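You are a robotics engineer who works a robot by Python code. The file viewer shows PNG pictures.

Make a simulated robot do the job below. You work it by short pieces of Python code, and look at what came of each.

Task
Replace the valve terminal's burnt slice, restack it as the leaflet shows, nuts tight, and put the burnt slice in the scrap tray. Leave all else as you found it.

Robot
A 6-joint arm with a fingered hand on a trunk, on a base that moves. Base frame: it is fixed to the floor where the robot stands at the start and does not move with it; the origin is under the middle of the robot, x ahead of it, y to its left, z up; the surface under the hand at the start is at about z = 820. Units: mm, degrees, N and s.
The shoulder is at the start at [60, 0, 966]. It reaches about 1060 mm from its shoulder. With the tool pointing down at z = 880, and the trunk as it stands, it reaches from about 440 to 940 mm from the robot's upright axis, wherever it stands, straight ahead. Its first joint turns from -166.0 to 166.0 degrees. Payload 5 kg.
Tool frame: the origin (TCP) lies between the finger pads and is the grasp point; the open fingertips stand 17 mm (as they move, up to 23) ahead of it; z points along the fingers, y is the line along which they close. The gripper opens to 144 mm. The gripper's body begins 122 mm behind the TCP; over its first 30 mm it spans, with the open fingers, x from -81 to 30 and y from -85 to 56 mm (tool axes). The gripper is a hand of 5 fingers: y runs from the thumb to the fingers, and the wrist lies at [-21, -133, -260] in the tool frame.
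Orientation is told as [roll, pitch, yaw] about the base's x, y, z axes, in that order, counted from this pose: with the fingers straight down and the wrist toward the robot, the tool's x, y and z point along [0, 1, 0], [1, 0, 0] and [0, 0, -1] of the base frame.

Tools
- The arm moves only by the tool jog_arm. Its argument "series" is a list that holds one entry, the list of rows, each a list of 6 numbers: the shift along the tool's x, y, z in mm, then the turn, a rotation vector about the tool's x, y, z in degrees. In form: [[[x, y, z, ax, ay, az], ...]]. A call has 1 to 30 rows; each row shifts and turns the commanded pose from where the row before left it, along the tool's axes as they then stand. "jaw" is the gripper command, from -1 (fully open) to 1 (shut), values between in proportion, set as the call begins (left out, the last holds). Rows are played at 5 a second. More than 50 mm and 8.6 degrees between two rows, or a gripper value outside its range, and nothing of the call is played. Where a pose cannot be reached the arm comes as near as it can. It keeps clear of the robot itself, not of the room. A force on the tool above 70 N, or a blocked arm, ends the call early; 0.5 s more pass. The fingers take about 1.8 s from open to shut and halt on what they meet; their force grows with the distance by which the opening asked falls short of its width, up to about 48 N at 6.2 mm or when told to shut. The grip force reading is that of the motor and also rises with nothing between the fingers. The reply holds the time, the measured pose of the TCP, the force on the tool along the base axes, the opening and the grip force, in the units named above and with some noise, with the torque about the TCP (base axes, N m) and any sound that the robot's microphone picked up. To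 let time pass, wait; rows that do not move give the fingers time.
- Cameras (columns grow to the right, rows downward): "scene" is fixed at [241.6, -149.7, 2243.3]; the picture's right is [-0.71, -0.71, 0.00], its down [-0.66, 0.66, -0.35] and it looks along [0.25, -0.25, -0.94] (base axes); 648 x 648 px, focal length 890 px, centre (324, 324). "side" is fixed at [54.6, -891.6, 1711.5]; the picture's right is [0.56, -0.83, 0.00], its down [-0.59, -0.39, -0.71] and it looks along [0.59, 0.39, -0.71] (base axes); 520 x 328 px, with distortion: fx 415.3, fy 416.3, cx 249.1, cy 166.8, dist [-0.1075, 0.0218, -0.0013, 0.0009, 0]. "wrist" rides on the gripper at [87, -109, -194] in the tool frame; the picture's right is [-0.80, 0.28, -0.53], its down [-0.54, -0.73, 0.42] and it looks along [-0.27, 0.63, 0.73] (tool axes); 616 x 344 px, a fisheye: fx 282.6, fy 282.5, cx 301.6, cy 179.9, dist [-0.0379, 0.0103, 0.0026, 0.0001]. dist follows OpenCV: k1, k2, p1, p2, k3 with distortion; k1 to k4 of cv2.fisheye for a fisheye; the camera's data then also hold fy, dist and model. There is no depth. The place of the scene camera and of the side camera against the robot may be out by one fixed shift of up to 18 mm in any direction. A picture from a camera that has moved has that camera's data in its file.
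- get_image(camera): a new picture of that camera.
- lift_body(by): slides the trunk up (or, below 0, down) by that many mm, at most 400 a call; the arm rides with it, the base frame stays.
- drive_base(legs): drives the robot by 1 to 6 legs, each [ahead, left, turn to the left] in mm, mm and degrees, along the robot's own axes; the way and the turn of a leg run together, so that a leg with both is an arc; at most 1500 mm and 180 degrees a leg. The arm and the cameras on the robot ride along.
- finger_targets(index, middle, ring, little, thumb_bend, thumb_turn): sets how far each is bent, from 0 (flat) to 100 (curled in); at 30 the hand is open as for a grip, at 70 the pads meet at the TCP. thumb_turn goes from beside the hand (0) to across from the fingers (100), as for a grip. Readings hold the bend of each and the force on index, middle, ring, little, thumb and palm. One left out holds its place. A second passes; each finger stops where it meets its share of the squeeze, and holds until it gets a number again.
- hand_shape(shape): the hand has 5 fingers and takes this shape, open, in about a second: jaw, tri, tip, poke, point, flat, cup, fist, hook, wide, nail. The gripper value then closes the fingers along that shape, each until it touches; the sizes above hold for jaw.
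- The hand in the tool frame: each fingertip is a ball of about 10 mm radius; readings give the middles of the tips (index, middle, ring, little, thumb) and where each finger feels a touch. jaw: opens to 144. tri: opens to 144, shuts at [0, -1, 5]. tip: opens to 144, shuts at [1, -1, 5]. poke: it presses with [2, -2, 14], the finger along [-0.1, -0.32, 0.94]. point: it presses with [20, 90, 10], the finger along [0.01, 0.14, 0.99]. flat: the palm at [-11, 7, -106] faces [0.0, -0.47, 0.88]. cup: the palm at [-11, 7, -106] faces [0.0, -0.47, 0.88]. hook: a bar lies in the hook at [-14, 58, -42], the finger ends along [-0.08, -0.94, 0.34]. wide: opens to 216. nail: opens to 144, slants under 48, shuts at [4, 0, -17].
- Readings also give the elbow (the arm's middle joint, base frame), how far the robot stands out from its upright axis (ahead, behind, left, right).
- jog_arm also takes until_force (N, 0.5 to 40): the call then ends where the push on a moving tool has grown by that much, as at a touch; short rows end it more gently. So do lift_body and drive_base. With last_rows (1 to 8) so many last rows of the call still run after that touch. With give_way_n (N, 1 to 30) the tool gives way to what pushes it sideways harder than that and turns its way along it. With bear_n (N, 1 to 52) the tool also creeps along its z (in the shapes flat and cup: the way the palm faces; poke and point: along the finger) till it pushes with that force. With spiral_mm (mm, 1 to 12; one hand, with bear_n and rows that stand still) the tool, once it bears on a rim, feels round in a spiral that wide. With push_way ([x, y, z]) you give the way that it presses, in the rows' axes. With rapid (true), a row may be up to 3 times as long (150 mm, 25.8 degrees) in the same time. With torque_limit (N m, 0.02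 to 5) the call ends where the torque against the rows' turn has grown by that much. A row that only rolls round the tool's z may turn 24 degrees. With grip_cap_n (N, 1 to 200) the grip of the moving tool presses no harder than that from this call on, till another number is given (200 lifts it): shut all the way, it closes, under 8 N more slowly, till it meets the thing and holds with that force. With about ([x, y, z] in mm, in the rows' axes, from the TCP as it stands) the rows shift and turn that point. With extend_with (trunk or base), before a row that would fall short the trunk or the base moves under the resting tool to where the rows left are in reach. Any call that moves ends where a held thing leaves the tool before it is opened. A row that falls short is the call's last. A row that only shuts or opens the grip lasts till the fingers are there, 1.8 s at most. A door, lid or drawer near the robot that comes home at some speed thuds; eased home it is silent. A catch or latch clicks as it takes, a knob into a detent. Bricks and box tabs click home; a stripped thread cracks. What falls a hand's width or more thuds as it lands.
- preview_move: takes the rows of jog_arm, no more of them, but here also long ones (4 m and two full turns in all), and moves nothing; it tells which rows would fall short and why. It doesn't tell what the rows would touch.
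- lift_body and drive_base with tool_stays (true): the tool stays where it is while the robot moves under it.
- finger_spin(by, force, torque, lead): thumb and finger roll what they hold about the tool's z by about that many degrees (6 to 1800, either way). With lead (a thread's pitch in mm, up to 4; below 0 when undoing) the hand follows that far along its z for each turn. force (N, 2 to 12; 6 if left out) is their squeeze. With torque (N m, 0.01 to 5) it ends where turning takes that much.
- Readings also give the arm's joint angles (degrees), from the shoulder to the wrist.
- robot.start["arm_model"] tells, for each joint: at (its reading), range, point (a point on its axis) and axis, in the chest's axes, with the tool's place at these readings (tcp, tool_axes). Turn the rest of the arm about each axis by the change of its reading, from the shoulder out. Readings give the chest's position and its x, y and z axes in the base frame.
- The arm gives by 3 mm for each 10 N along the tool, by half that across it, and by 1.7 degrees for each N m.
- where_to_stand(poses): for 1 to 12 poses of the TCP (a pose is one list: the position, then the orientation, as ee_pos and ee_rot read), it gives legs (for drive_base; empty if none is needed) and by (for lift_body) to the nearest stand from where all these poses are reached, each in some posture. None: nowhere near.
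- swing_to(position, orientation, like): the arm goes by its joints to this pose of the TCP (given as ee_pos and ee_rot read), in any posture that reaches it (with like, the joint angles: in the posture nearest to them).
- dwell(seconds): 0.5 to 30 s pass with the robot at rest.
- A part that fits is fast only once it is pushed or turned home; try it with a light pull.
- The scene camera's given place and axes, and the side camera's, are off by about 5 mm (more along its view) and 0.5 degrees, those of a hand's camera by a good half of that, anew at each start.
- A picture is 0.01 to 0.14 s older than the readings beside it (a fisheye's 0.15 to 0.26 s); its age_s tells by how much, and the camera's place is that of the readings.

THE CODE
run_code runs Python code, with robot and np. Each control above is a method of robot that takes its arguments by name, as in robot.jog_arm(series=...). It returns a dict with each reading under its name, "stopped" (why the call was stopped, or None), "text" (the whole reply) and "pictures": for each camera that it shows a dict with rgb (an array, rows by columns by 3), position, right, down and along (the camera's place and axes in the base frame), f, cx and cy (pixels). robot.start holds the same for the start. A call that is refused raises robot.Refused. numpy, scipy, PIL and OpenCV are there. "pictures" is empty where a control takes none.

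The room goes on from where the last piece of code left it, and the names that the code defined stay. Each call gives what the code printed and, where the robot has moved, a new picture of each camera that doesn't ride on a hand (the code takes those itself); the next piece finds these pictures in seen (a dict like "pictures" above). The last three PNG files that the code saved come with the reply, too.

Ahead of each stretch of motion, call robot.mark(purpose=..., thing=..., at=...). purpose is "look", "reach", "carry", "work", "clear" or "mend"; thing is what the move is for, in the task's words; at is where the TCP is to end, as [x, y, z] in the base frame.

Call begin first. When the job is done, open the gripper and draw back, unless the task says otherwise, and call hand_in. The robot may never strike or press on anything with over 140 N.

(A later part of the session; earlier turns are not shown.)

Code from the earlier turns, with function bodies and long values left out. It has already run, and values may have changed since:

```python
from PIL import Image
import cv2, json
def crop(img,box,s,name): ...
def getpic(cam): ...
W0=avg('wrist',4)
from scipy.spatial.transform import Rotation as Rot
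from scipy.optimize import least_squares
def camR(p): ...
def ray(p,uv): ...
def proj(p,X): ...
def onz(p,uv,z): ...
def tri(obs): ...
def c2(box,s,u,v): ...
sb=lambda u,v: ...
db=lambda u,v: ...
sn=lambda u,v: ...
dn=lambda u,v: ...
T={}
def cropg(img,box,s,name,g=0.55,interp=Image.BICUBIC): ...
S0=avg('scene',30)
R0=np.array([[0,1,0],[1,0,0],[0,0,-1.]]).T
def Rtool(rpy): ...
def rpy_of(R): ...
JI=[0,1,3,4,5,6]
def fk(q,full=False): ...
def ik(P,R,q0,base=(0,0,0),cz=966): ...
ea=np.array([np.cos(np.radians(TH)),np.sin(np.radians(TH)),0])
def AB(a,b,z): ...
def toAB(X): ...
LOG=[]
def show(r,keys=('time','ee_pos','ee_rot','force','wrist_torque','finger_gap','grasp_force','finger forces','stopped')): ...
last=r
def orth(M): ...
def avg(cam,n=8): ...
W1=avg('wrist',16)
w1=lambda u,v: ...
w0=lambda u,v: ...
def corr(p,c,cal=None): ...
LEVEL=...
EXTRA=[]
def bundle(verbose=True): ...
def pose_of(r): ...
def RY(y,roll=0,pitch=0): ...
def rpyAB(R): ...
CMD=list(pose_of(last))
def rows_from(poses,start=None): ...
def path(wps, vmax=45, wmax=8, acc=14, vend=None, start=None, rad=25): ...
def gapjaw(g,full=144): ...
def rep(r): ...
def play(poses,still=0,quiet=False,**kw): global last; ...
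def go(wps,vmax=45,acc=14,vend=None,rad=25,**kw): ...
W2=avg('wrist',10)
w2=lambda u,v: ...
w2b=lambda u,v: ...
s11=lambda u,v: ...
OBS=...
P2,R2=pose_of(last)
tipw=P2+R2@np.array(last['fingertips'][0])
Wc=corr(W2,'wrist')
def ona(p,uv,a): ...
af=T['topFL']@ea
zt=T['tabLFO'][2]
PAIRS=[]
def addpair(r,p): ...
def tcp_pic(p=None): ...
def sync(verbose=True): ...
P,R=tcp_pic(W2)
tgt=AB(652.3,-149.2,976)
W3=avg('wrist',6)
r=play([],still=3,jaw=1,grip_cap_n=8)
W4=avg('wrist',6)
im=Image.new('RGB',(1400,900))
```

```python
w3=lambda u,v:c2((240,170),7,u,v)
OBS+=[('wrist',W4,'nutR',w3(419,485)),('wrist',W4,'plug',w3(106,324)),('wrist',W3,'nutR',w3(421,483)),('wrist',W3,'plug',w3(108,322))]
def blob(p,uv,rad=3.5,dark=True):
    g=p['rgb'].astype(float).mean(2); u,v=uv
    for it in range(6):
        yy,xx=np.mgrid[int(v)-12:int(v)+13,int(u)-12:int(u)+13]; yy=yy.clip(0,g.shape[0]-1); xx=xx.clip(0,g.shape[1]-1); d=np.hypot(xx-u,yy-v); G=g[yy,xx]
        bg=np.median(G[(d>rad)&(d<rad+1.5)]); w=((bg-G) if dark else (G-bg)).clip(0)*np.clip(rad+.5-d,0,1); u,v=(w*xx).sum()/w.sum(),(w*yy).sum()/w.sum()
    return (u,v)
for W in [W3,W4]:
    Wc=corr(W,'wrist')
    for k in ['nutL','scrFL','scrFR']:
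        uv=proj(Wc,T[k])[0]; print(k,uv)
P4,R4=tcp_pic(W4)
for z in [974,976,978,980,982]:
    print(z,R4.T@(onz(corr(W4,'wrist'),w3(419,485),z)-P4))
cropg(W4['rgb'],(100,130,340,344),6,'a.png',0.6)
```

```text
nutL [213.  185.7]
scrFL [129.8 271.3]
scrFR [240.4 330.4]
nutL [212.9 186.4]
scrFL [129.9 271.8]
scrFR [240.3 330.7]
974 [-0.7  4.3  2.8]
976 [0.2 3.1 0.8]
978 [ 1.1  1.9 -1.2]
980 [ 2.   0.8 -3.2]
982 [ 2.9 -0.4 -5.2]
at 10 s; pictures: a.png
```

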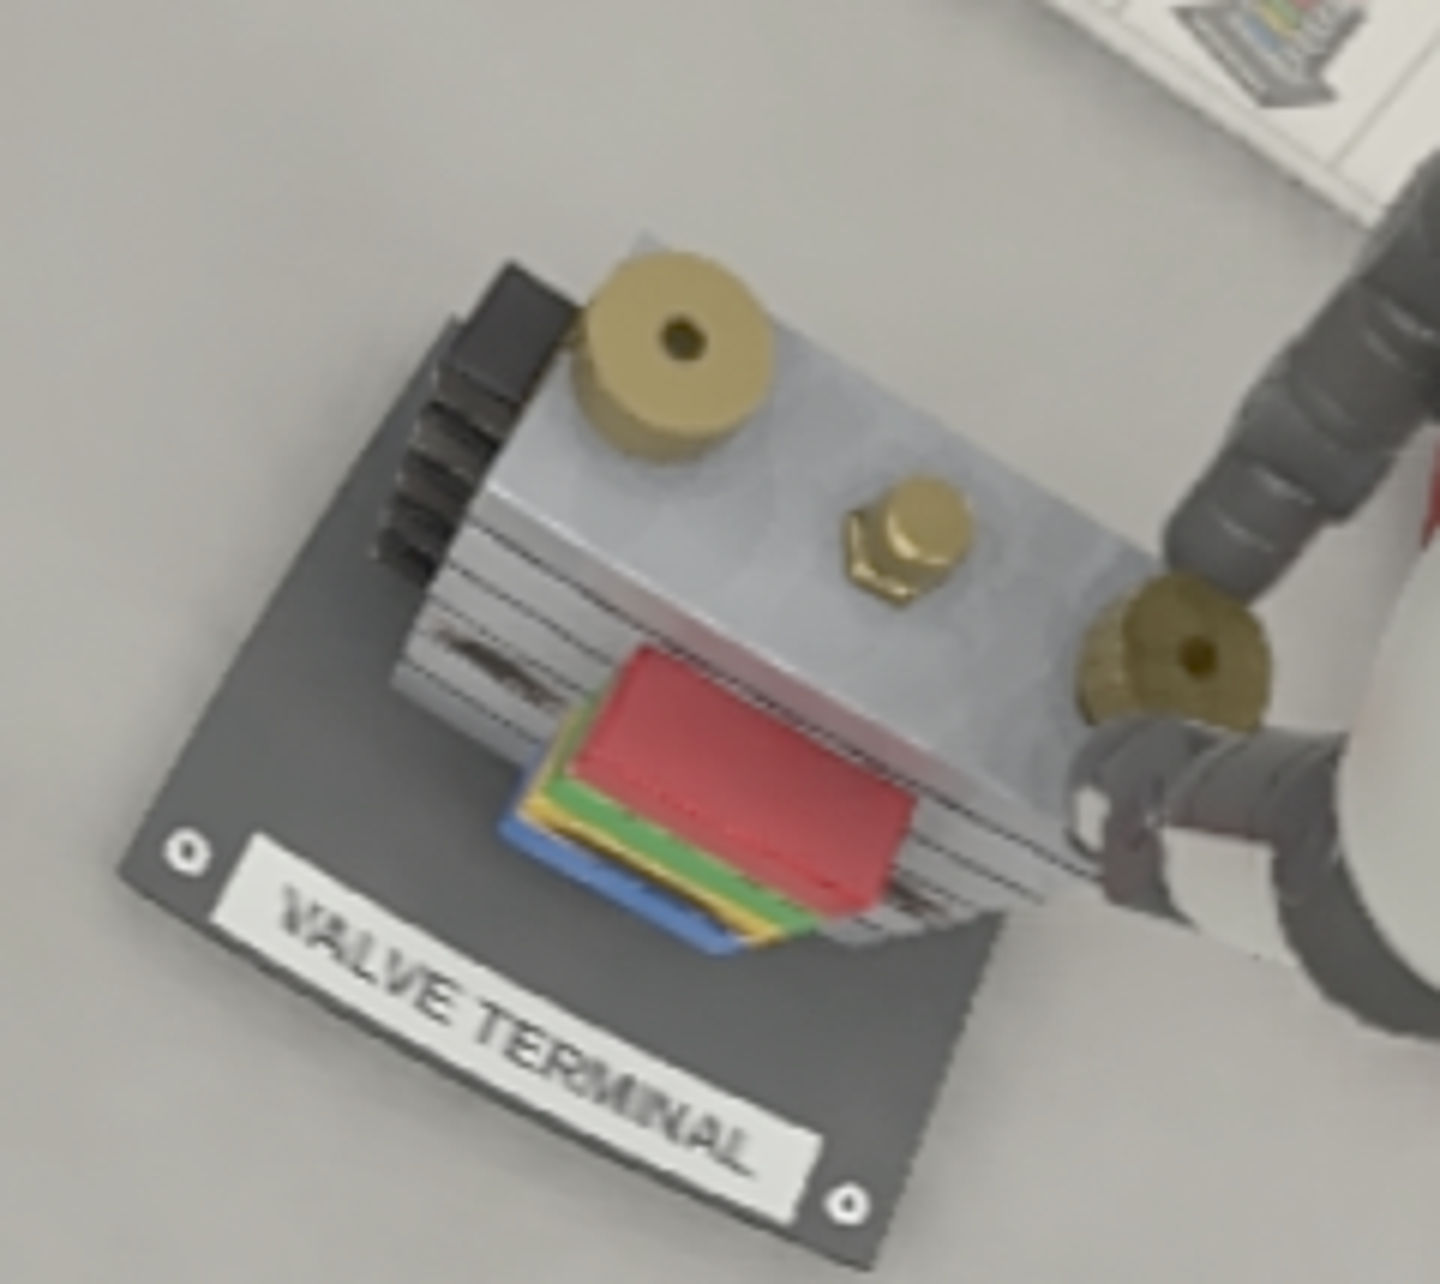

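```python
w4=lambda u,v:c2((100,130),6,u,v)
for k,uv in dict(nutL=(683,339),scrFL=(187,850),scrFR=(847,1202),topFL=(488,485),tabLBO=(512,260),topBL=(642,230)).items(): OBS.append(('wrist',W4,k,w4(*uv)))
OBS.append(('wrist',W2,'topBL',w2b(668,50))); OBS.append(('scene',S0,'topBL',s11(168,392))); LEVEL[2].append('topBL')
nutR_touch=P4+R4@np.array([0.5,3.2,0])
EXTRA.append(lambda cal,X:(X['nutR'][:2]-nutR_touch[:2])/0.6)
bundle()
tgt=T['nutR'].copy(); tgt[2]-=2.5; tgt-=0.5*ea
robot.mark(purpose='work',thing='right nut',at=tgt.tolist())
r=play([(CMD[0],CMD[1]),(tgt,RY(0))],jaw=gapjaw(30),grip_cap_n=200)
r=robot.finger_spin(by=-360,force=10,lead=-1.5); last=r; print(r['text']); rep(r)
W5=avg('wrist',6); cropg(W5['rgb'],(180,150,340,300),7,'a.png',0.6)
```

```text
scene rms 0.23 []
side rms 0.27 []
wrist rms 0.36 [('redFL', [-1.2, 0.3])]
wrist rms 0.09 []
wrist rms 0.38 [('redFL', [0.7, -1.3])]
wrist rms 0.13 []
wrist rms 0.02 []
scene [9.12, 2.52, -9.4, -0.13, -0.39, 0.03]
side [-3.76, 3.7, 3.22, 0.49, 0.26, -0.03]
wrist [0.46, -0.85, 1.6, 0.18, 0.07, -0.07]
nc1 [1069.2 -536.7  848.6] [2.2 2.7 2.9]
nc2 [1070.4 -583.9  848.7] [2.2 2.9 2.9]
nc3 [ 961.  -584.8  848.6] [1.8 2.6 2.9]
nc4 [ 960.5 -537.6  848.6] [1.8 2.4 2.9]
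newh1 [1057.5 -560.3  848.7] [2.2 2.8 2.9]
newh2 [ 973.8 -560.8  848.7] [1.8 2.5 2.9]
nutL [654.5 -66.8 977.5] [0.6 0.6 1.5]
nutR [ 655.1 -150.4  977.5] [0.5 0.5 1.5]
plug [ 655.2 -108.7  971.3] [0.7 0.7 1.7]
redFL [609.9 -84.4 938.2] [0.8 0.7 1.7]
redFR [ 611.4 -132.1  938.3] [0.7 0.7 1.7]
scrBR [ 700.  -182.1  836. ] [0.9 0.8 1.9]
scrFL [578.8 -35.2 836. ] [0.8 0.8 1.9]
scrFR [ 579.7 -182.6  836. ] [0.7 0.7 1.9]
tabLBO [664.1 -39.8 951.6] [0.8 0.7 1.7]
tabLFO [644.7 -40.  951.6] [0.8 0.7 1.7]
tabRBO [ 664.3 -177.9  951.6] [0.7 0.7 1.7]
topBL [678.4 -54.  955.5] [0.8 0.7 1.7]
topBR [ 678.  -163.2  955.5] [0.7 0.7 1.7]
topFL [631.3 -54.7 955.5] [0.7 0.7 1.7]
topFR [ 632.  -163.3  955.5] [0.7 0.7 1.7]
y1 [1039.7 -517.6  847.6] [2.1 2.6 3. ]
y2 [ 991.2 -517.9  847.6] [2.  2.4 3. ]
t=11.7 AB=[ 654.4 -150.5  975.2] rpy=[-0.1  0.3 -0.3] F=[-0.  -0.7 -0.4] Tq=[-0.02, -0.01, 0.02] gap=32.2 gf=0.0 ff=[0.1, 0.0, 0.0, 0.1, 0.1, 0.0] stop=None {"joints allow a turn about the tool's z of": [110.0, -140.0]}
time: 58.2
ee_pos: [548.8, -392.3, 989.2]
ee_rot: [-0.2, -0.6, -22.7]
force: [1.7, 0.1, -0.3]
wrist_torque: [0.0, 0.02, 0.01]
finger_gap: 9.1
grasp_force: 4.4
shape: tip
bend: [71.0, 100.0, 100.0, 100.0, 67.0, 100.0]
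finger forces: [1.7, 0.1, 0.1, 0.0, 0.7, 0.0]
fingertips: [[2.0, 8.6, 4.6], [-11.3, -3.2, -82.9], [-34.5, -5.7, -93.3], [-52.3, -7.5, -100.3], [0.3, -13.9, 2.8]]
touch: [[2.5, 9.0, 16.0], -, -, -, [-2.5, -15.9, 15.1]]
joint angles: [-9.9, -0.2, 0.0, 105.6, -41.8, 52.5, 33.1]
elbow: [15.2, -427.0, 1320.1]
trunk travel left (down, up): [-375.0, 215.0]
robot x, y, heading: [-83.9, -432.2, -0.5]
stands out: [693.0, 319.0, 319.0, 319.0]
chest position: [-83.2, -433.5, 966.1]
chest axes: [[1.0, -0.0044, -0.0009], [0.0044, 1.0, -0.0005], [0.0009, 0.0005, 1.0]]
fingers rolled: -360.0
strokes: 4
stopped: the grip shut on nothing
t=58.2 AB=[ 657.7 -150.1  989.2] rpy=[-0.2 -0.6 -0. ] F=[ 1.5  0.7 -0.3] Tq=[-0.01, 0.02, 0.01] gap=9.1 gf=4.4 ff=[1.7, 0.1, 0.1, 0.0, 0.7, 0.0] stop=the grip shut on nothing {'touch': [[2.5, 9.0, 16.0], None, None, None, [-2.5, -15.9, 15.1]], 'fingers rolled': -360.0, 'strokes': 4}
at 58 s; pictures: scene, side, a.png
```

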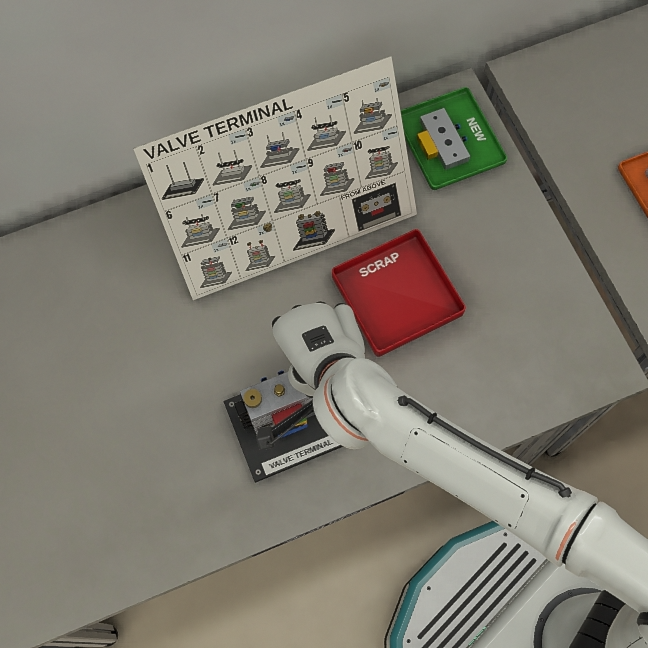

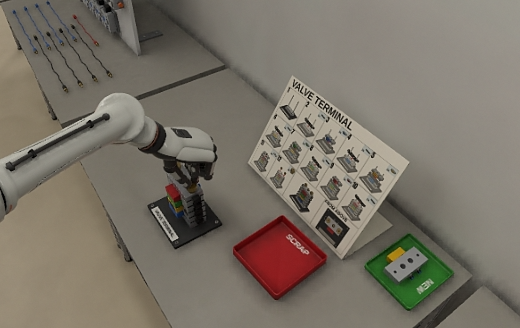

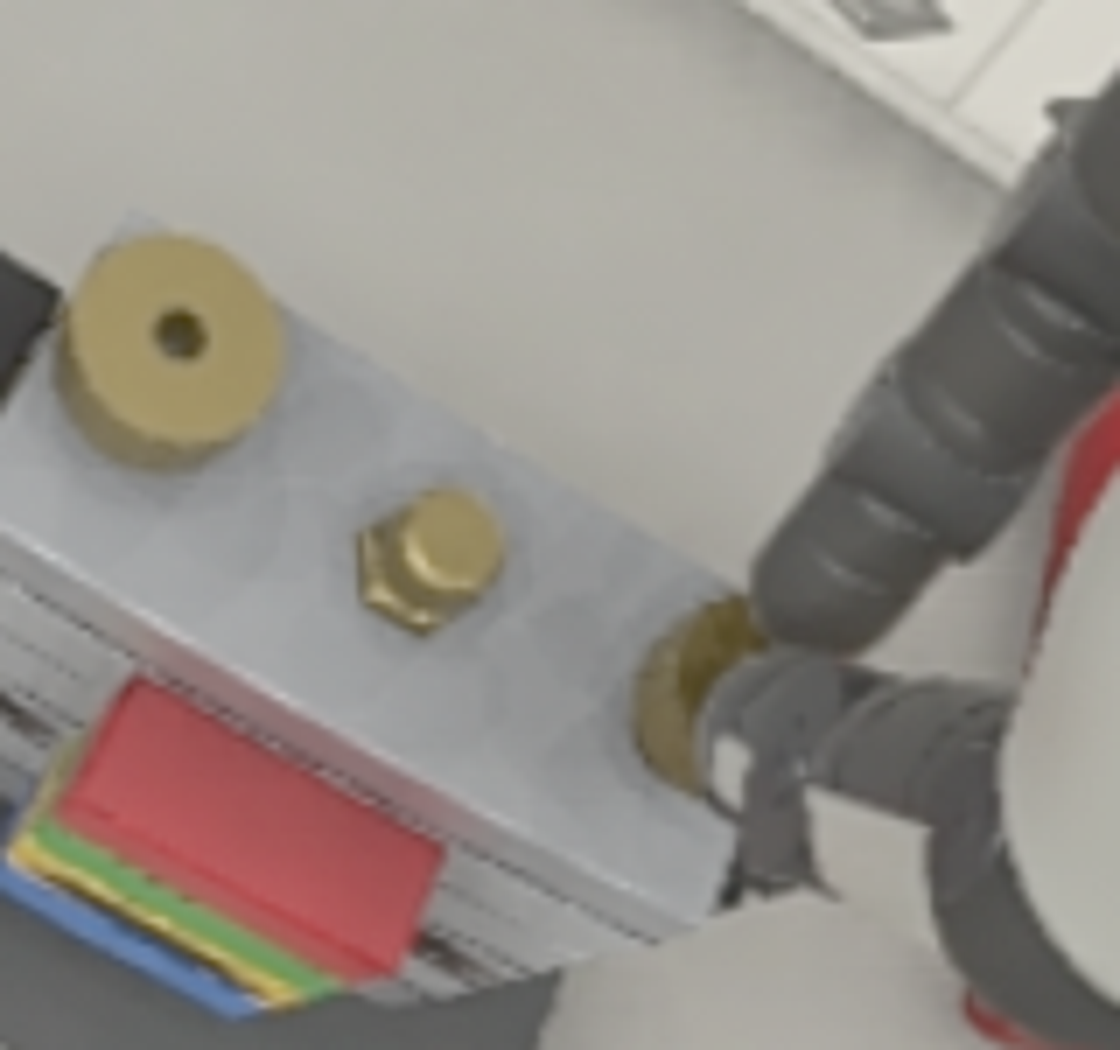

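```python
sync()
NR=T['nutR'].copy()
tgt=np.array([NR[0],NR[1],974.5])
robot.mark(purpose='mend',thing='right nut',at=tgt.tolist())
r=play([(CMD[0],CMD[1]),(CMD[0],CMD[1])]+path([(np.r_[NR[:2],986],RY(0)),(tgt,RY(0))],vmax=7,acc=5),jaw=gapjaw(38))
print(r['fingertips'])
W6=avg('wrist',8); addpair(last,W6); P6,R6=tcp_pic(W6); print(toAB(P6),rpyAB(R6))
def overlay(p,box,s,polys,name=None,g=0.6):
    im=np.array(cropg(p['rgb'],box,s,None,g))
    for pts,col in polys:
        uv=(proj(p,pts)+.5-np.array(box[:2]))*s
        if len(uv)==1: cv2.drawMarker(im,tuple(np.round(uv[0]).astype(int).tolist()),col,cv2.MARKER_CROSS,14,1)
        else: cv2.polylines(im,[np.round(uv*16).astype(np.int32)],False,col,1,cv2.LINE_AA,4)
    im=Image.fromarray(im)
    if name: im.save(name)
    return im
def circ(C,r,z=None):
    t=np.linspace(0,2*np.pi,49); C=np.array(C,float)
    return np.stack([C[0]+r*np.cos(t),C[1]+r*np.sin(t),np.full_like(t,C[2] if z is None else z)],1)
pol=[(circ(NR,13),(255,0,0)),(circ(NR,3.2),(255,0,0)),(circ(NR,13,NR[2]-16),(0,0,255)),([T['plug']],(255,0,0))]
im=Image.new('RGB',(1600,960)); im.paste(overlay(corr(W3,'wrist'),(240,195,320,291),10,pol),(0,0)); im.paste(overlay(corr(W6,'wrist'),(240,195,320,291),10,pol),(800,0)); im.save('a.png')
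```

```text
tcp(pic) [ 657.8 -151.3  988.4] [-0.29, -0.7, 0.0]  cmd [ 654.6 -150.4  975. ] [0.0, 0.0, 0.0]
t=60.3 AB=[ 654.8 -150.8  975.3] rpy=[-0.   0.1  0.1] F=[1.4 0.5 0.8] Tq=[0.01, 0.03, 0.01] gap=39.9 gf=0.1 ff=[0.0, 0.1, 0.0, 0.0, 0.1, 0.1] stop=None {"joints allow a turn about the tool's z of": [110.0, -140.0]}
[[-0.4, 29.4, 5.8], [-11.7, -6.5, -67.3], [-34.4, -9.9, -79.7], [-51.4, -12.1, -88.5], [0.1, -30.8, 3.8]]
[ 655.1 -150.1  975.1] [-0.   0.1  0.1]
at 60 s; pictures: scene, side, a.png
```

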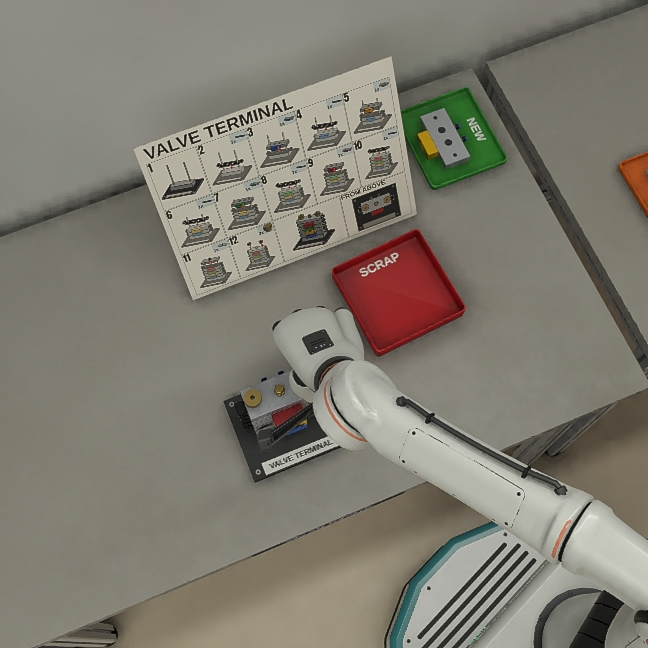

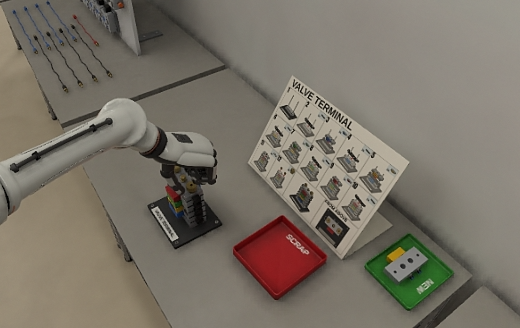

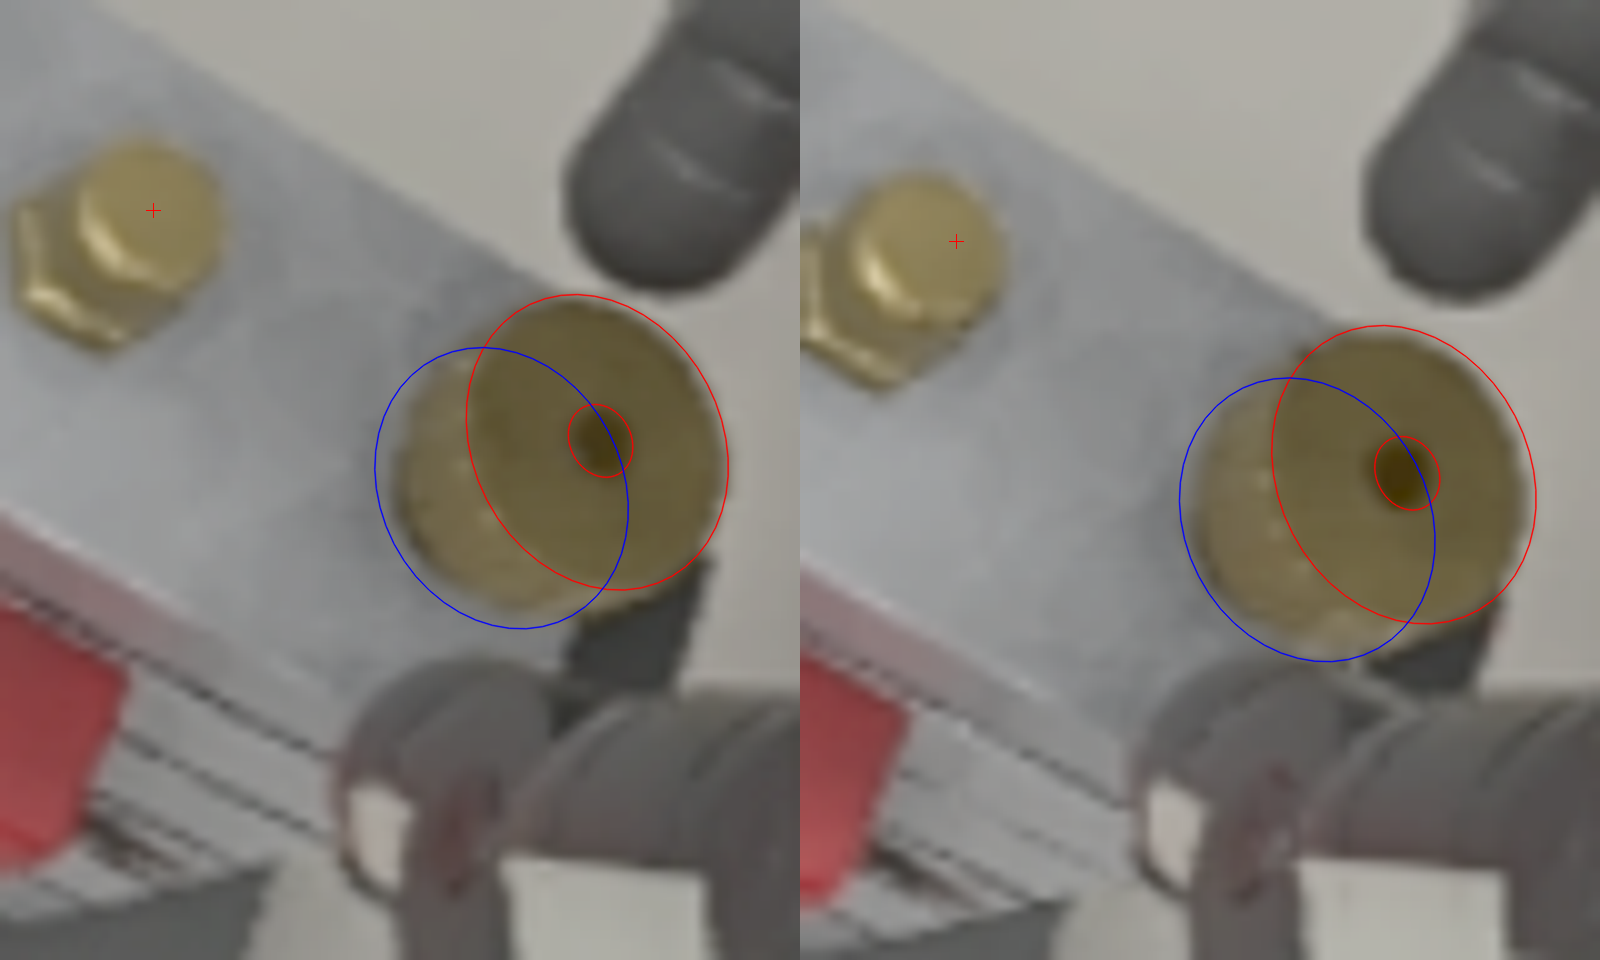

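```python
pol=[([T[k]],(255,0,0)) for k in ['nutL','nutR','plug','scrFL','scrFR','topFL','topBL','tabLBO','redFL','redFR']]
overlay(corr(W6,'wrist'),(110,160,330,344),6,pol,'a.png')
W7=avg('wrist',8)
for nm,W in [('3',W3),('4',W4),('5',W5),('6',W6),('7',W7)]:
    Wc=corr(W,'wrist'); o=[]
    for k,rad,dark in [('nutL',4.5,True),('nutR',4.5,True),('scrFL',5,False),('scrFR',5,False)]:
        uv=proj(Wc,T[k])[0]; o.append((k,np.round(np.array(blob(W,uv,rad,dark))-uv,1).tolist()))
    print(nm,o,W['position'])
```

```text
3 [('nutL', [0.6, 0.2]), ('nutR', [0.3, 0.3]), ('scrFL', [0.7, 0.0]), ('scrFR', [0.3, 0.0])] [ 477.6 -266.3 1170.5]
4 [('nutL', [0.1, 0.1]), ('nutR', [-0.0, 0.1]), ('scrFL', [0.5, 0.2]), ('scrFR', [0.3, 0.1])] [ 477.6 -266.1 1171. ]
5 [('nutL', [-0.4, 1.0]), ('nutR', [-3.0, -6.9]), ('scrFL', [0.3, 0.7]), ('scrFR', [-0.2, 0.5])] [ 479.6 -267.4 1180.6]
6 [('nutL', [-1.1, 0.6]), ('nutR', [-0.6, 0.1]), ('scrFL', [-0.2, 0.6]), ('scrFR', [-0.5, 0.3])] [ 479.6 -267.1 1169.2]
7 [('nutL', [-1.1, 0.6]), ('nutR', [-0.6, 0.1]), ('scrFL', [-0.2, 0.6]), ('scrFR', [-0.5, 0.3])] [ 479.6 -267.1 1169.2]
at 60 s; pictures: a.png
```

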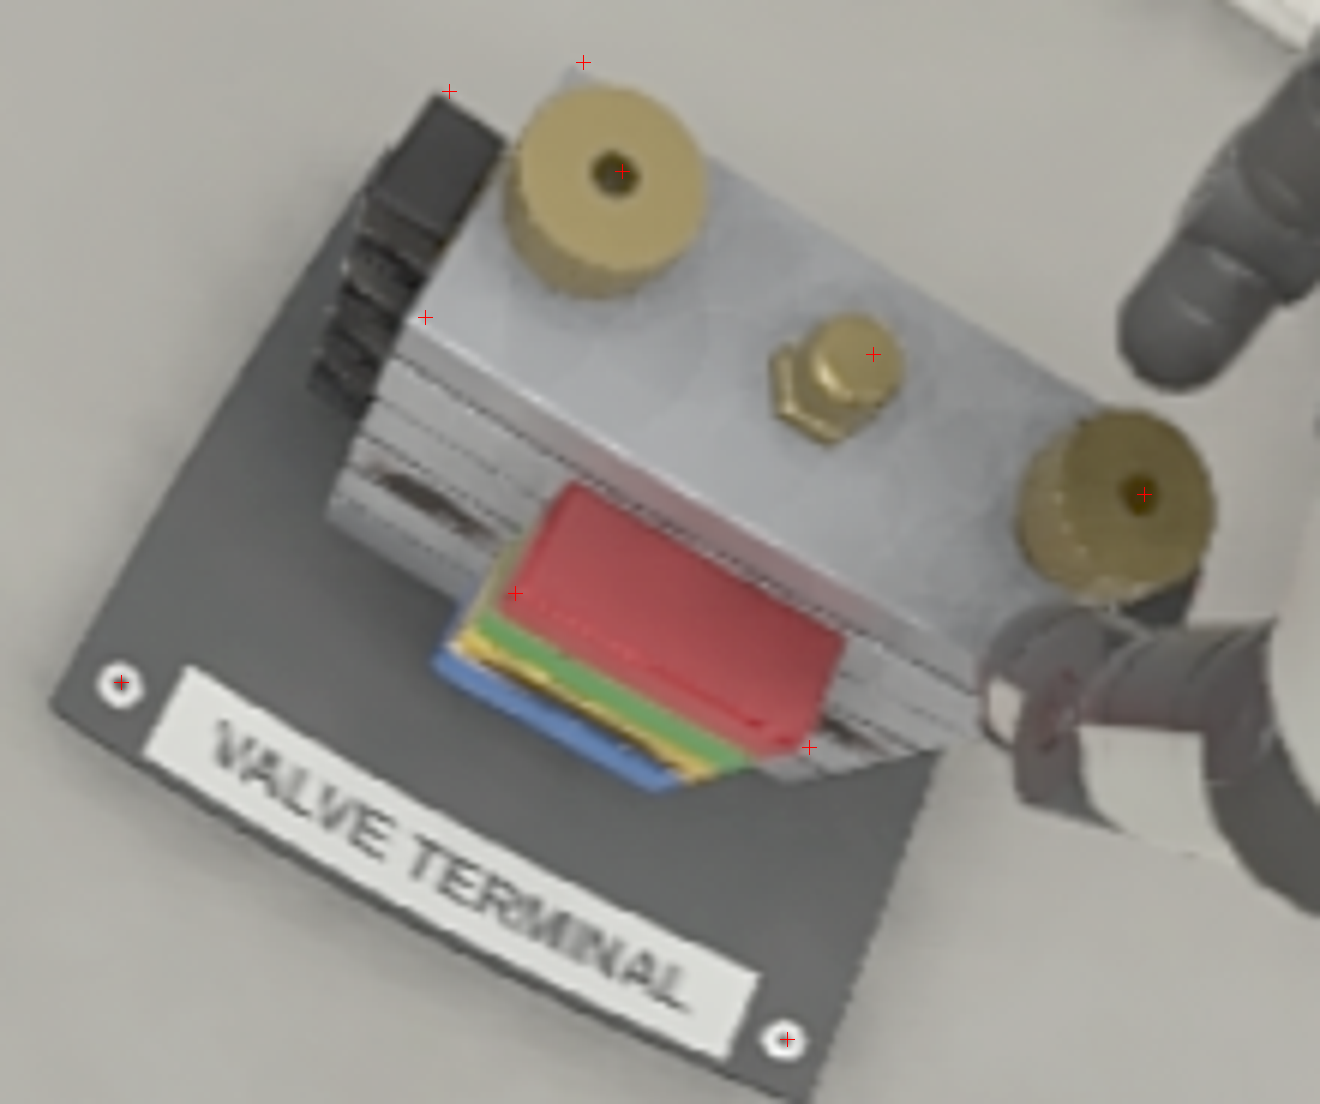

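```python
BASE=(-83.5,-433.4,0.25)
qn=np.array([last['joint angles'][i] for i in JI])
for name in ['nutR','nutL']:
  for ys in [range(0,150,20),range(0,-130,-20)]:
    q=qn.copy()
    for y in ys:
        q,e=ik(np.r_[T[name][:2],976],RY(y),q,BASE,966); p,R,pts=fk(q,True)
        print(name,y,q,round(e,1),'wrist',toAB(pts[4]+[BASE[0],BASE[1],966]))
r=robot.preview_move(series=[[[0,0,0,0,0,-120]]]); print(r['text'])
```

```text
nutR 0 [ -9.3   0.4 106.8 -41.1  51.   34. ] 0.0 wrist [ 522.8 -173.7 1236.2]
nutR 20 [ -3.3  -0.9 108.2 -17.2  41.9  -0.7] 0.0 wrist [ 538.  -218.1 1236.2]
nutR 40 [  2.6   1.1 106.    6.8  45.4 -42.4] 0.0 wrist [ 567.4 -254.6 1236.2]
nutR 60 [  6.9   6.  100.4  17.2  58.7 -75.9] 0.0 wrist [ 607.5 -278.9 1236.2]
nutR 80 [   9.3   12.7   92.1   16.6   75.6 -101.1] 0.0 wrist [ 653.5 -287.9 1236.2]
nutR 100 [   9.6   20.4   81.7    9.7   93.7 -122.8] 0.0 wrist [ 699.9 -280.7 1236.2]
nutR 120 [   8.4   28.5   70.1   -1.5  112.8 -144.5] 0.0 wrist [ 741.  -258.1 1236.2]
nutR 140 [   6.1   36.5   57.8  -18.   133.8 -169.5] 0.0 wrist [ 771.8 -222.8 1236.2]
nutR 0 [ -9.3   0.4 106.8 -41.1  51.   34. ] 0.0 wrist [ 522.8 -173.7 1236.2]
nutR -20 [-14.    4.7 101.9 -55.3  67.1  54.7] 0.0 wrist [ 523.8 -126.8 1236.2]
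nutR -40 [-16.8  11.1  94.1 -63.3  85.3  66.5] 0.0 wrist [ 540.7  -83.1 1236.2]
nutR -60 [-17.6  18.7  84.1 -69.  104.   73.5] 0.0 wrist [ 571.6  -47.8 1236.2]
nutR -80 [-16.7  26.7  72.7 -74.9 123.5  76.8] 0.0 wrist [ 612.6  -25.1 1236.2]
nutR -100 [-14.6  34.8  60.5 -84.2 145.7  75.4] 0.0 wrist [ 659.   -17.9 1236.2]
nutR -120 [-11.7  38.8  54.4 -91.7 164.   76.1] 12.3 wrist [ 693.1  -34.5 1234.4]
nutL 0 [-17.5   8.2  97.7 -46.5  57.   40.9] 0.0 wrist [ 522.6  -90.1 1236.2]
nutL 20 [-12.3   5.8 100.6 -26.4  44.8  12.3] 0.0 wrist [ 537.8 -134.5 1236.2]
nutL 40 [ -6.8   6.6  99.6  -1.3  43.8 -27.6] 0.0 wrist [ 567.2 -171.  1236.2]
nutL 60 [ -2.2  10.6  94.8  13.9  54.3 -63.8] 0.0 wrist [ 607.3 -195.2 1236.2]
nutL 80 [  0.7  16.8  86.6  16.4  70.7 -91.1] 0.0 wrist [ 653.3 -204.3 1236.2]
nutL 100 [   1.7   24.7   75.7   11.3   89.3 -113.7] 0.0 wrist [ 699.7 -197.1 1236.2]
nutL 120 [   1.2   33.5   62.4    1.1  109.7 -135.5] 0.0 wrist [ 740.8 -174.5 1236.2]
nutL 140 [  -0.6   43.5   46.3  -15.6  133.9 -161.2] 0.0 wrist [ 771.6 -139.1 1236.2]
nutL 0 [-17.5   8.2  97.7 -46.5  57.   40.9] 0.0 wrist [ 522.6  -90.1 1236.2]
nutL -20 [-21.4  13.3  91.2 -58.2  74.3  57.4] 0.0 wrist [ 523.6  -43.2 1236.2]
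nutL -40 [-23.3  20.4  81.7 -65.8  93.4  66.5] 0.0 wrist [ 540.5    0.6 1236.2]
nutL -60 [-23.6  28.8  69.6 -72.8 113.8  70.7] 0.0 wrist [ 571.3   35.9 1236.2]
nutL -80 [-22.3  38.2  55.1 -83.1 137.4  69.2] 0.0 wrist [ 612.4   58.5 1236.2]
nutL -100 [-20.1  45.   44.  -99.  164.   62. ] 10.0 wrist [ 649.5   57.9 1234.5]
nutL -120 [-17.3  43.5  47.1 -88.9 164.   81.5] 38.6 wrist [ 668.4   28.9 1231.3]
every row is in reach
fingertips at the last pose, as now bent (base frame): [[543.0, -362.0, 969.0], [559.0, -396.0, 1042.0], [582.0, -397.0, 1054.0], [599.0, -397.0, 1063.0], [550.0, -421.0, 971.0]]
at 60 s; pictures: scene, side
```

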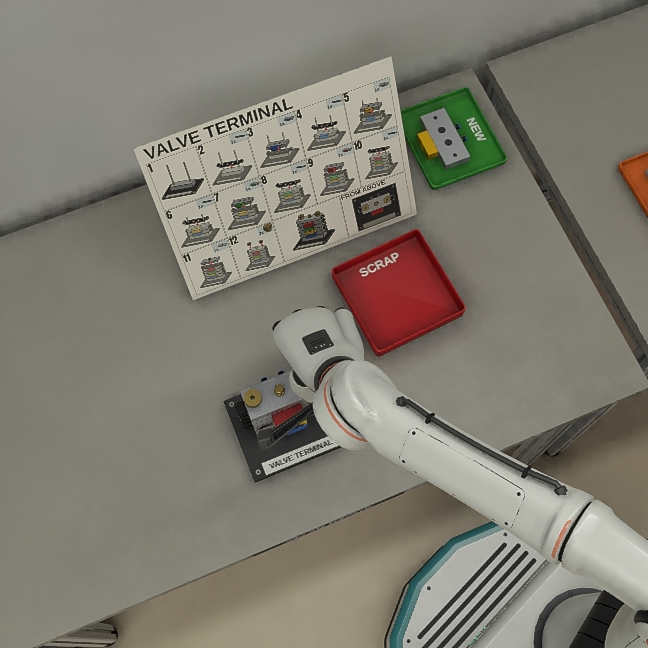

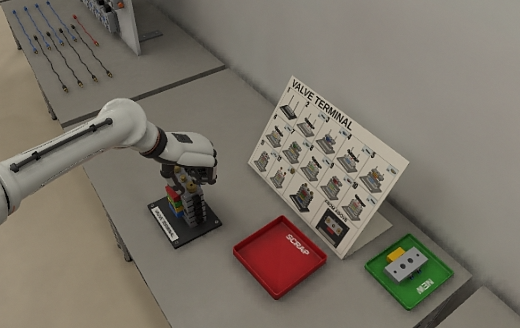

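```python
def curyaw(): return rpyAB(CMD[1])[2]
def rollrows(dy,wmax=20,acc=7):
    n=1
    while True:
        v=np.array([min(wmax,acc*(i+1),acc*(n-i)) for i in range(n)],float)
        if v.sum()>=abs(dy): break
        n+=1
    return [[0,0,0,0,0,float(-x*dy/v.sum())] for x in v]
def applyrows(rows):
    P,R=CMD
    for w in rows: P=P+R@np.array(w[:3],float); R=R@Rot.from_rotvec(np.radians(w[3:])).as_matrix()
    return P,R
def raw(rows,quiet=False,**kw):
    global last
    r=robot.jog_arm(series=[[list(map(float,w)) for w in rows]],**kw); last=r; LOG.append(r)
    if r['stopped'] or 'bear_n' in kw or 'give_way_n' in kw: CMD[:]=pose_of(r)
    else: CMD[:]=applyrows(rows)
    if not quiet: rep2(r)
    return r
def rep2(r):
    P,R=pose_of(r); F=toAB(r.get('mean force',r['force'])); ff=r['finger forces']; ft=r['fingertips']
    ex={k:v for k,v in r.items() if k not in robot.start and k not in('pictures','mean force','touch',"joints allow a turn about the tool's z of")}
    print(f"t={r['time']} AB={toAB(P)} rpy={rpyAB(R)} F={F} Tq={np.round(toAB(r['wrist_torque']),2).tolist()} gap={r['finger_gap']} ff={ff[0],ff[1],ff[4]} tips={ft[0],ft[4]} touch={[t for t in r.get('touch',[]) if t]} stop={r['stopped']} {ex or ''}")
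Z=[0,0,0,0,0,0]
robot.mark(purpose='work',thing='right nut',at=[NR[0],NR[1],976])
r=raw([Z]+rollrows(115,wmax=16,acc=6)+[[0,0,-1,0,0,0],Z,Z],jaw=1,grip_cap_n=15)
W8=avg('wrist',6); Image.fromarray(W8['rgb']).resize((1540,860),Image.LANCZOS).save('a.png')
```

```text
t=64.3 AB=[ 655.5 -149.5  974.9] rpy=[ -0.1   0.  114.8] F=[-3.6  1.1 -2.8] Tq=[0.04, 0.04, -0.02] gap=19.7 ff=(14.9, 0.0, 12.6) tips=([0.1, 17.9, 5.4], [0.6, -21.0, 3.9]) touch=[[2.3, 11.5, 5.6], [-0.5, -13.3, 3.6]] stop=None
at 64 s; pictures: scene, side, a.png
```

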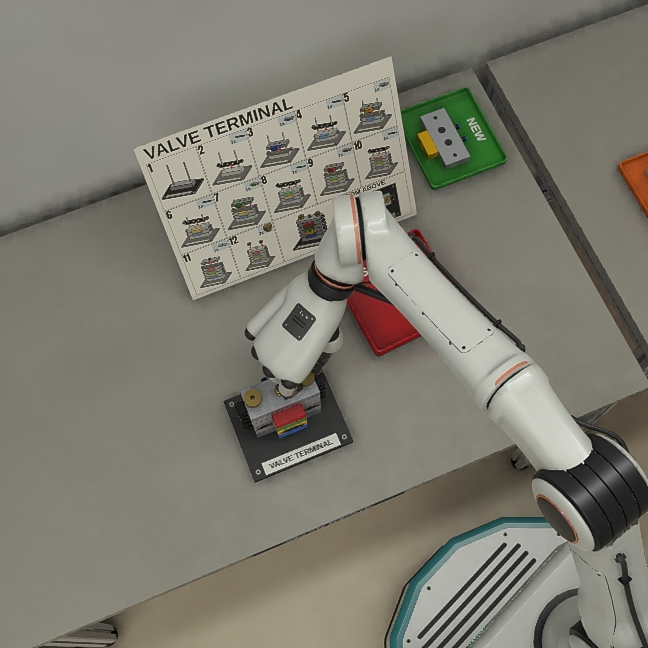

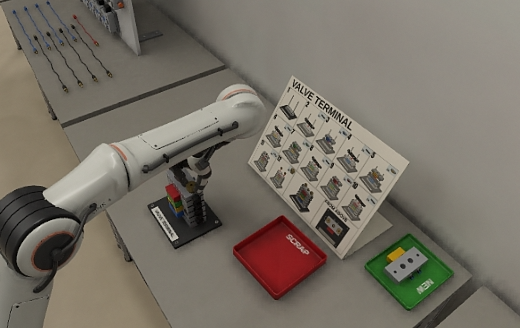

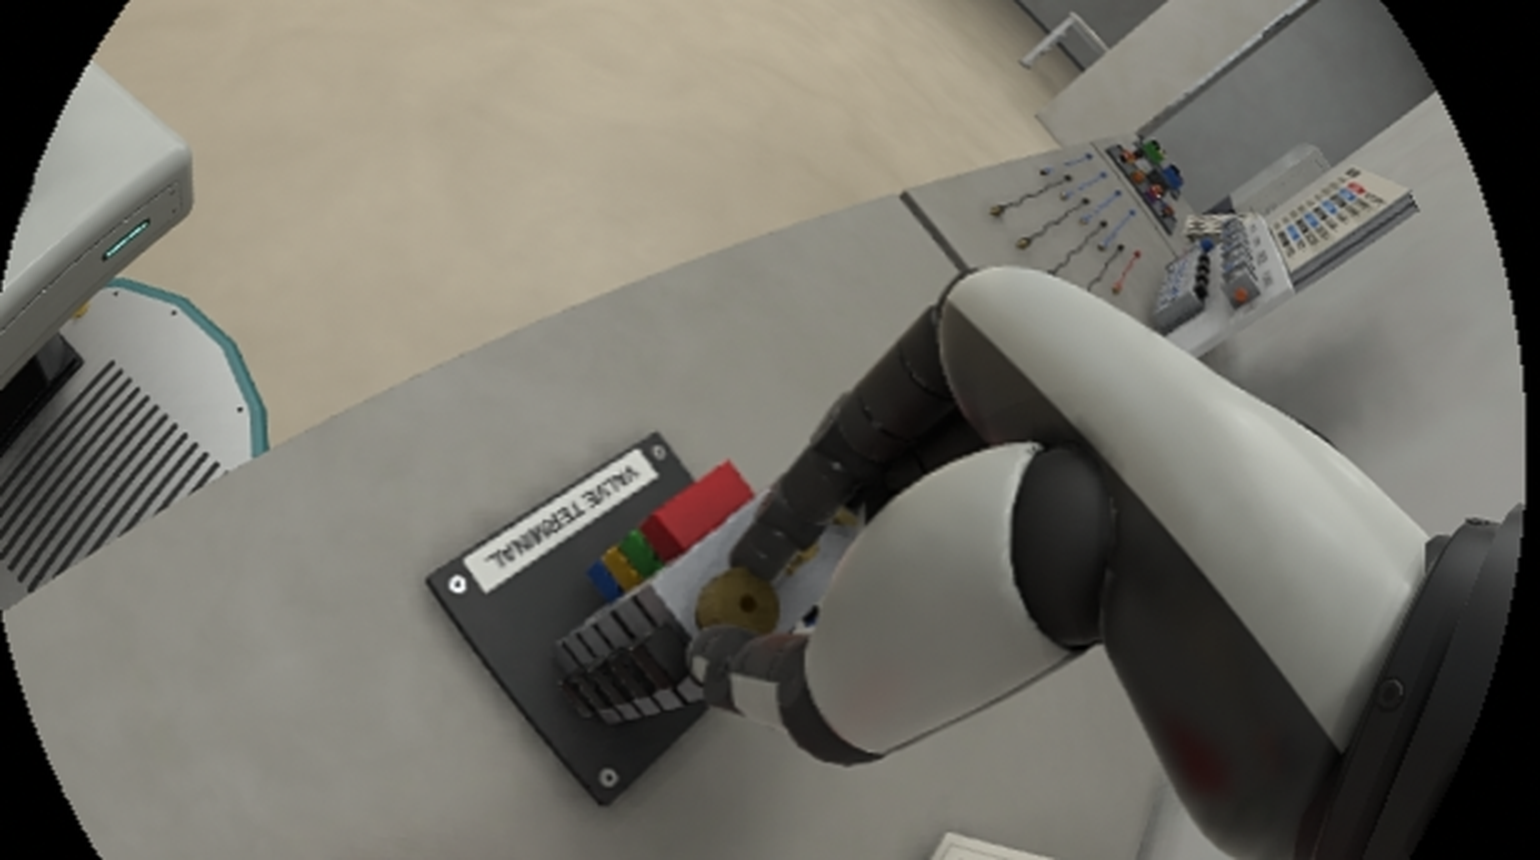

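```python
def nut_z(W,N,zguess):
    Wc=corr(W,'wrist'); uv=blob(W,proj(Wc,np.r_[N[:2],zguess])[0],4.0)
    zs=np.arange(zguess-8,zguess+8,0.05); d=np.linalg.norm(proj(Wc,np.c_[np.tile(N[:2],(len(zs),1)),zs])-uv,axis=1); i=d.argmin()
    return round(float(zs[i]),1),round(float(d[i]),2),np.round(uv,1)
print(nut_z(W8,NR,979))
def stroke_off(N,dy=180,dz=0.0,pull=1.0,gap=31):
    r1=raw([Z]+rollrows(-dy,wmax=22,acc=8)+[[0,0,-dz,0,0,0]],jaw=gapjaw(gap),quiet=True)
    if r1['stopped']: rep2(r1); return r1
    r=raw([Z]+rollrows(dy,wmax=18,acc=7)+[[0,0,-pull,0,0,0],Z,Z],jaw=1)
    return r
turned=115+360
for i in range(2):
    r=stroke_off(NR,dz=-0.3); turned+=180
    W=avg('wrist',4); print(turned,nut_z(W,NR,979.5))
    if r['stopped'] or r['mean force'][2]>-1.5: break
cropg(W['rgb'],(210,180,350,300),8,'a.png',0.6)
```

```text
(980.0, 2.79, array([298.9, 241.2]))
t=74.0 AB=[ 655.  -149.5  975.4] rpy=[  0.1   0.1 114.9] F=[-3.   0.9 -0.4] Tq=[-0.01, 0.02, -0.07] gap=18.7 ff=(14.4, 0.0, 12.8) tips=([0.7, 18.5, 6.1], [1.9, -21.3, 3.2]) touch=[[2.4, 10.8, 6.4], [1.2, -13.5, 4.1]] stop=None 
655 (982.8, 0.03, array([299.1, 241.6]))
at 74 s; pictures: scene, side, a.png
```

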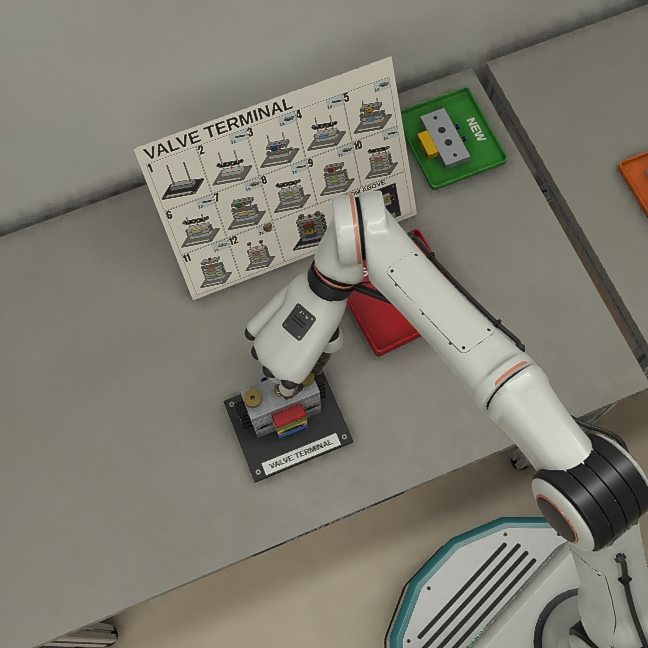

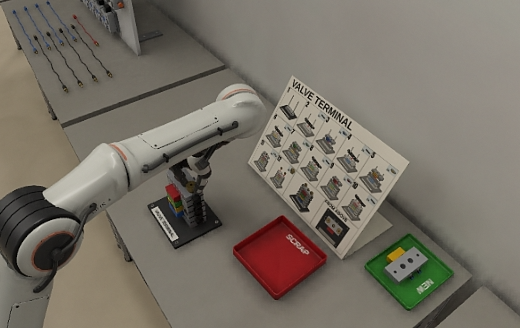

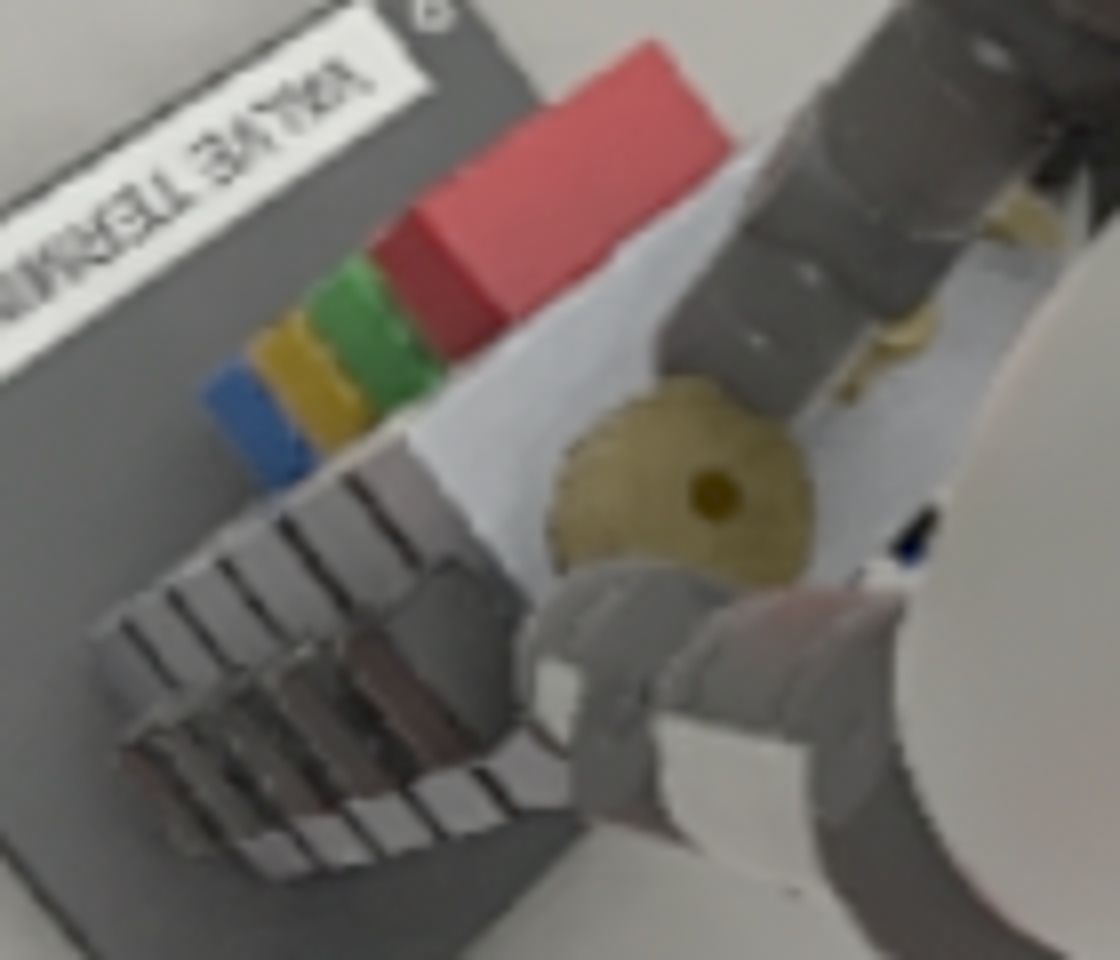

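```python
r=raw([[0,0,-2.5,0,0,0],Z,Z,Z]); print(toAB(CMD[0]))
W=avg('wrist',4); print(nut_z(W,NR,981))
def pnp(W,feats,prior=(0.7,0.15),verbose=True):
    # refine a wrist picture's pose from fixed features {name:uv}
    Wc=corr(W,'wrist'); X=np.array([T[k] for k in feats]); U=np.array(list(feats.values()))
    def f(x): return np.r_[((proj(corr(Wc,'w',{'w':np.r_[0,0,0,x[3:]]})|{'position':Wc['position']+x[:3]},X)-U)/0.25).ravel(),x[:3]/prior[0],x[3:]/prior[1]]
    s=least_squares(f,np.zeros(6)); x=s.x
    if verbose: print('pnp',np.round(x,2).tolist(),'res',np.round(np.abs(s.fun[:-6]).max()*.25,2))
    return corr(Wc,'w',{'w':np.r_[0,0,0,x[3:]]})|{'position':Wc['position']+x[:3]}
for Wx in [W8,W]:
    Wc=corr(Wx,'wrist')
    print([(k,np.round(np.array(blob(Wx,proj(Wc,T[k])[0],5,False))-proj(Wc,T[k])[0],1)) for k in ['scrFR','scrBR','scrFL']])
cropg(W['rgb'],(210,180,350,300),8,'a.png',0.6)
```

```text
t=74.9 AB=[ 653.9 -150.7  976.5] rpy=[  0.2   0.  115. ] F=[-3.9  0.4 -4.4] Tq=[0.01, 0.0, -0.05] gap=17.5 ff=(14.3, 0.0, 12.9) tips=([1.4, 19.1, 5.7], [0.9, -20.7, 4.4]) touch=[[2.1, 11.6, 6.9], [0.2, -12.7, 4.3]] stop=None 
[ 655.1 -150.4  978.7]
(980.5, 0.84, array([298.8, 241.6]))
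[('scrFR', array([-0.1, -2.4])), ('scrBR', array([-1.1, -3. ])), ('scrFL', array([-0.1, -2.2]))]
[('scrFR', array([ 0.8, -1. ])), ('scrBR', array([-0.1, -1.6])), ('scrFL', array([ 0.3, -1. ]))]
at 75 s; pictures: scene, side, a.png
```

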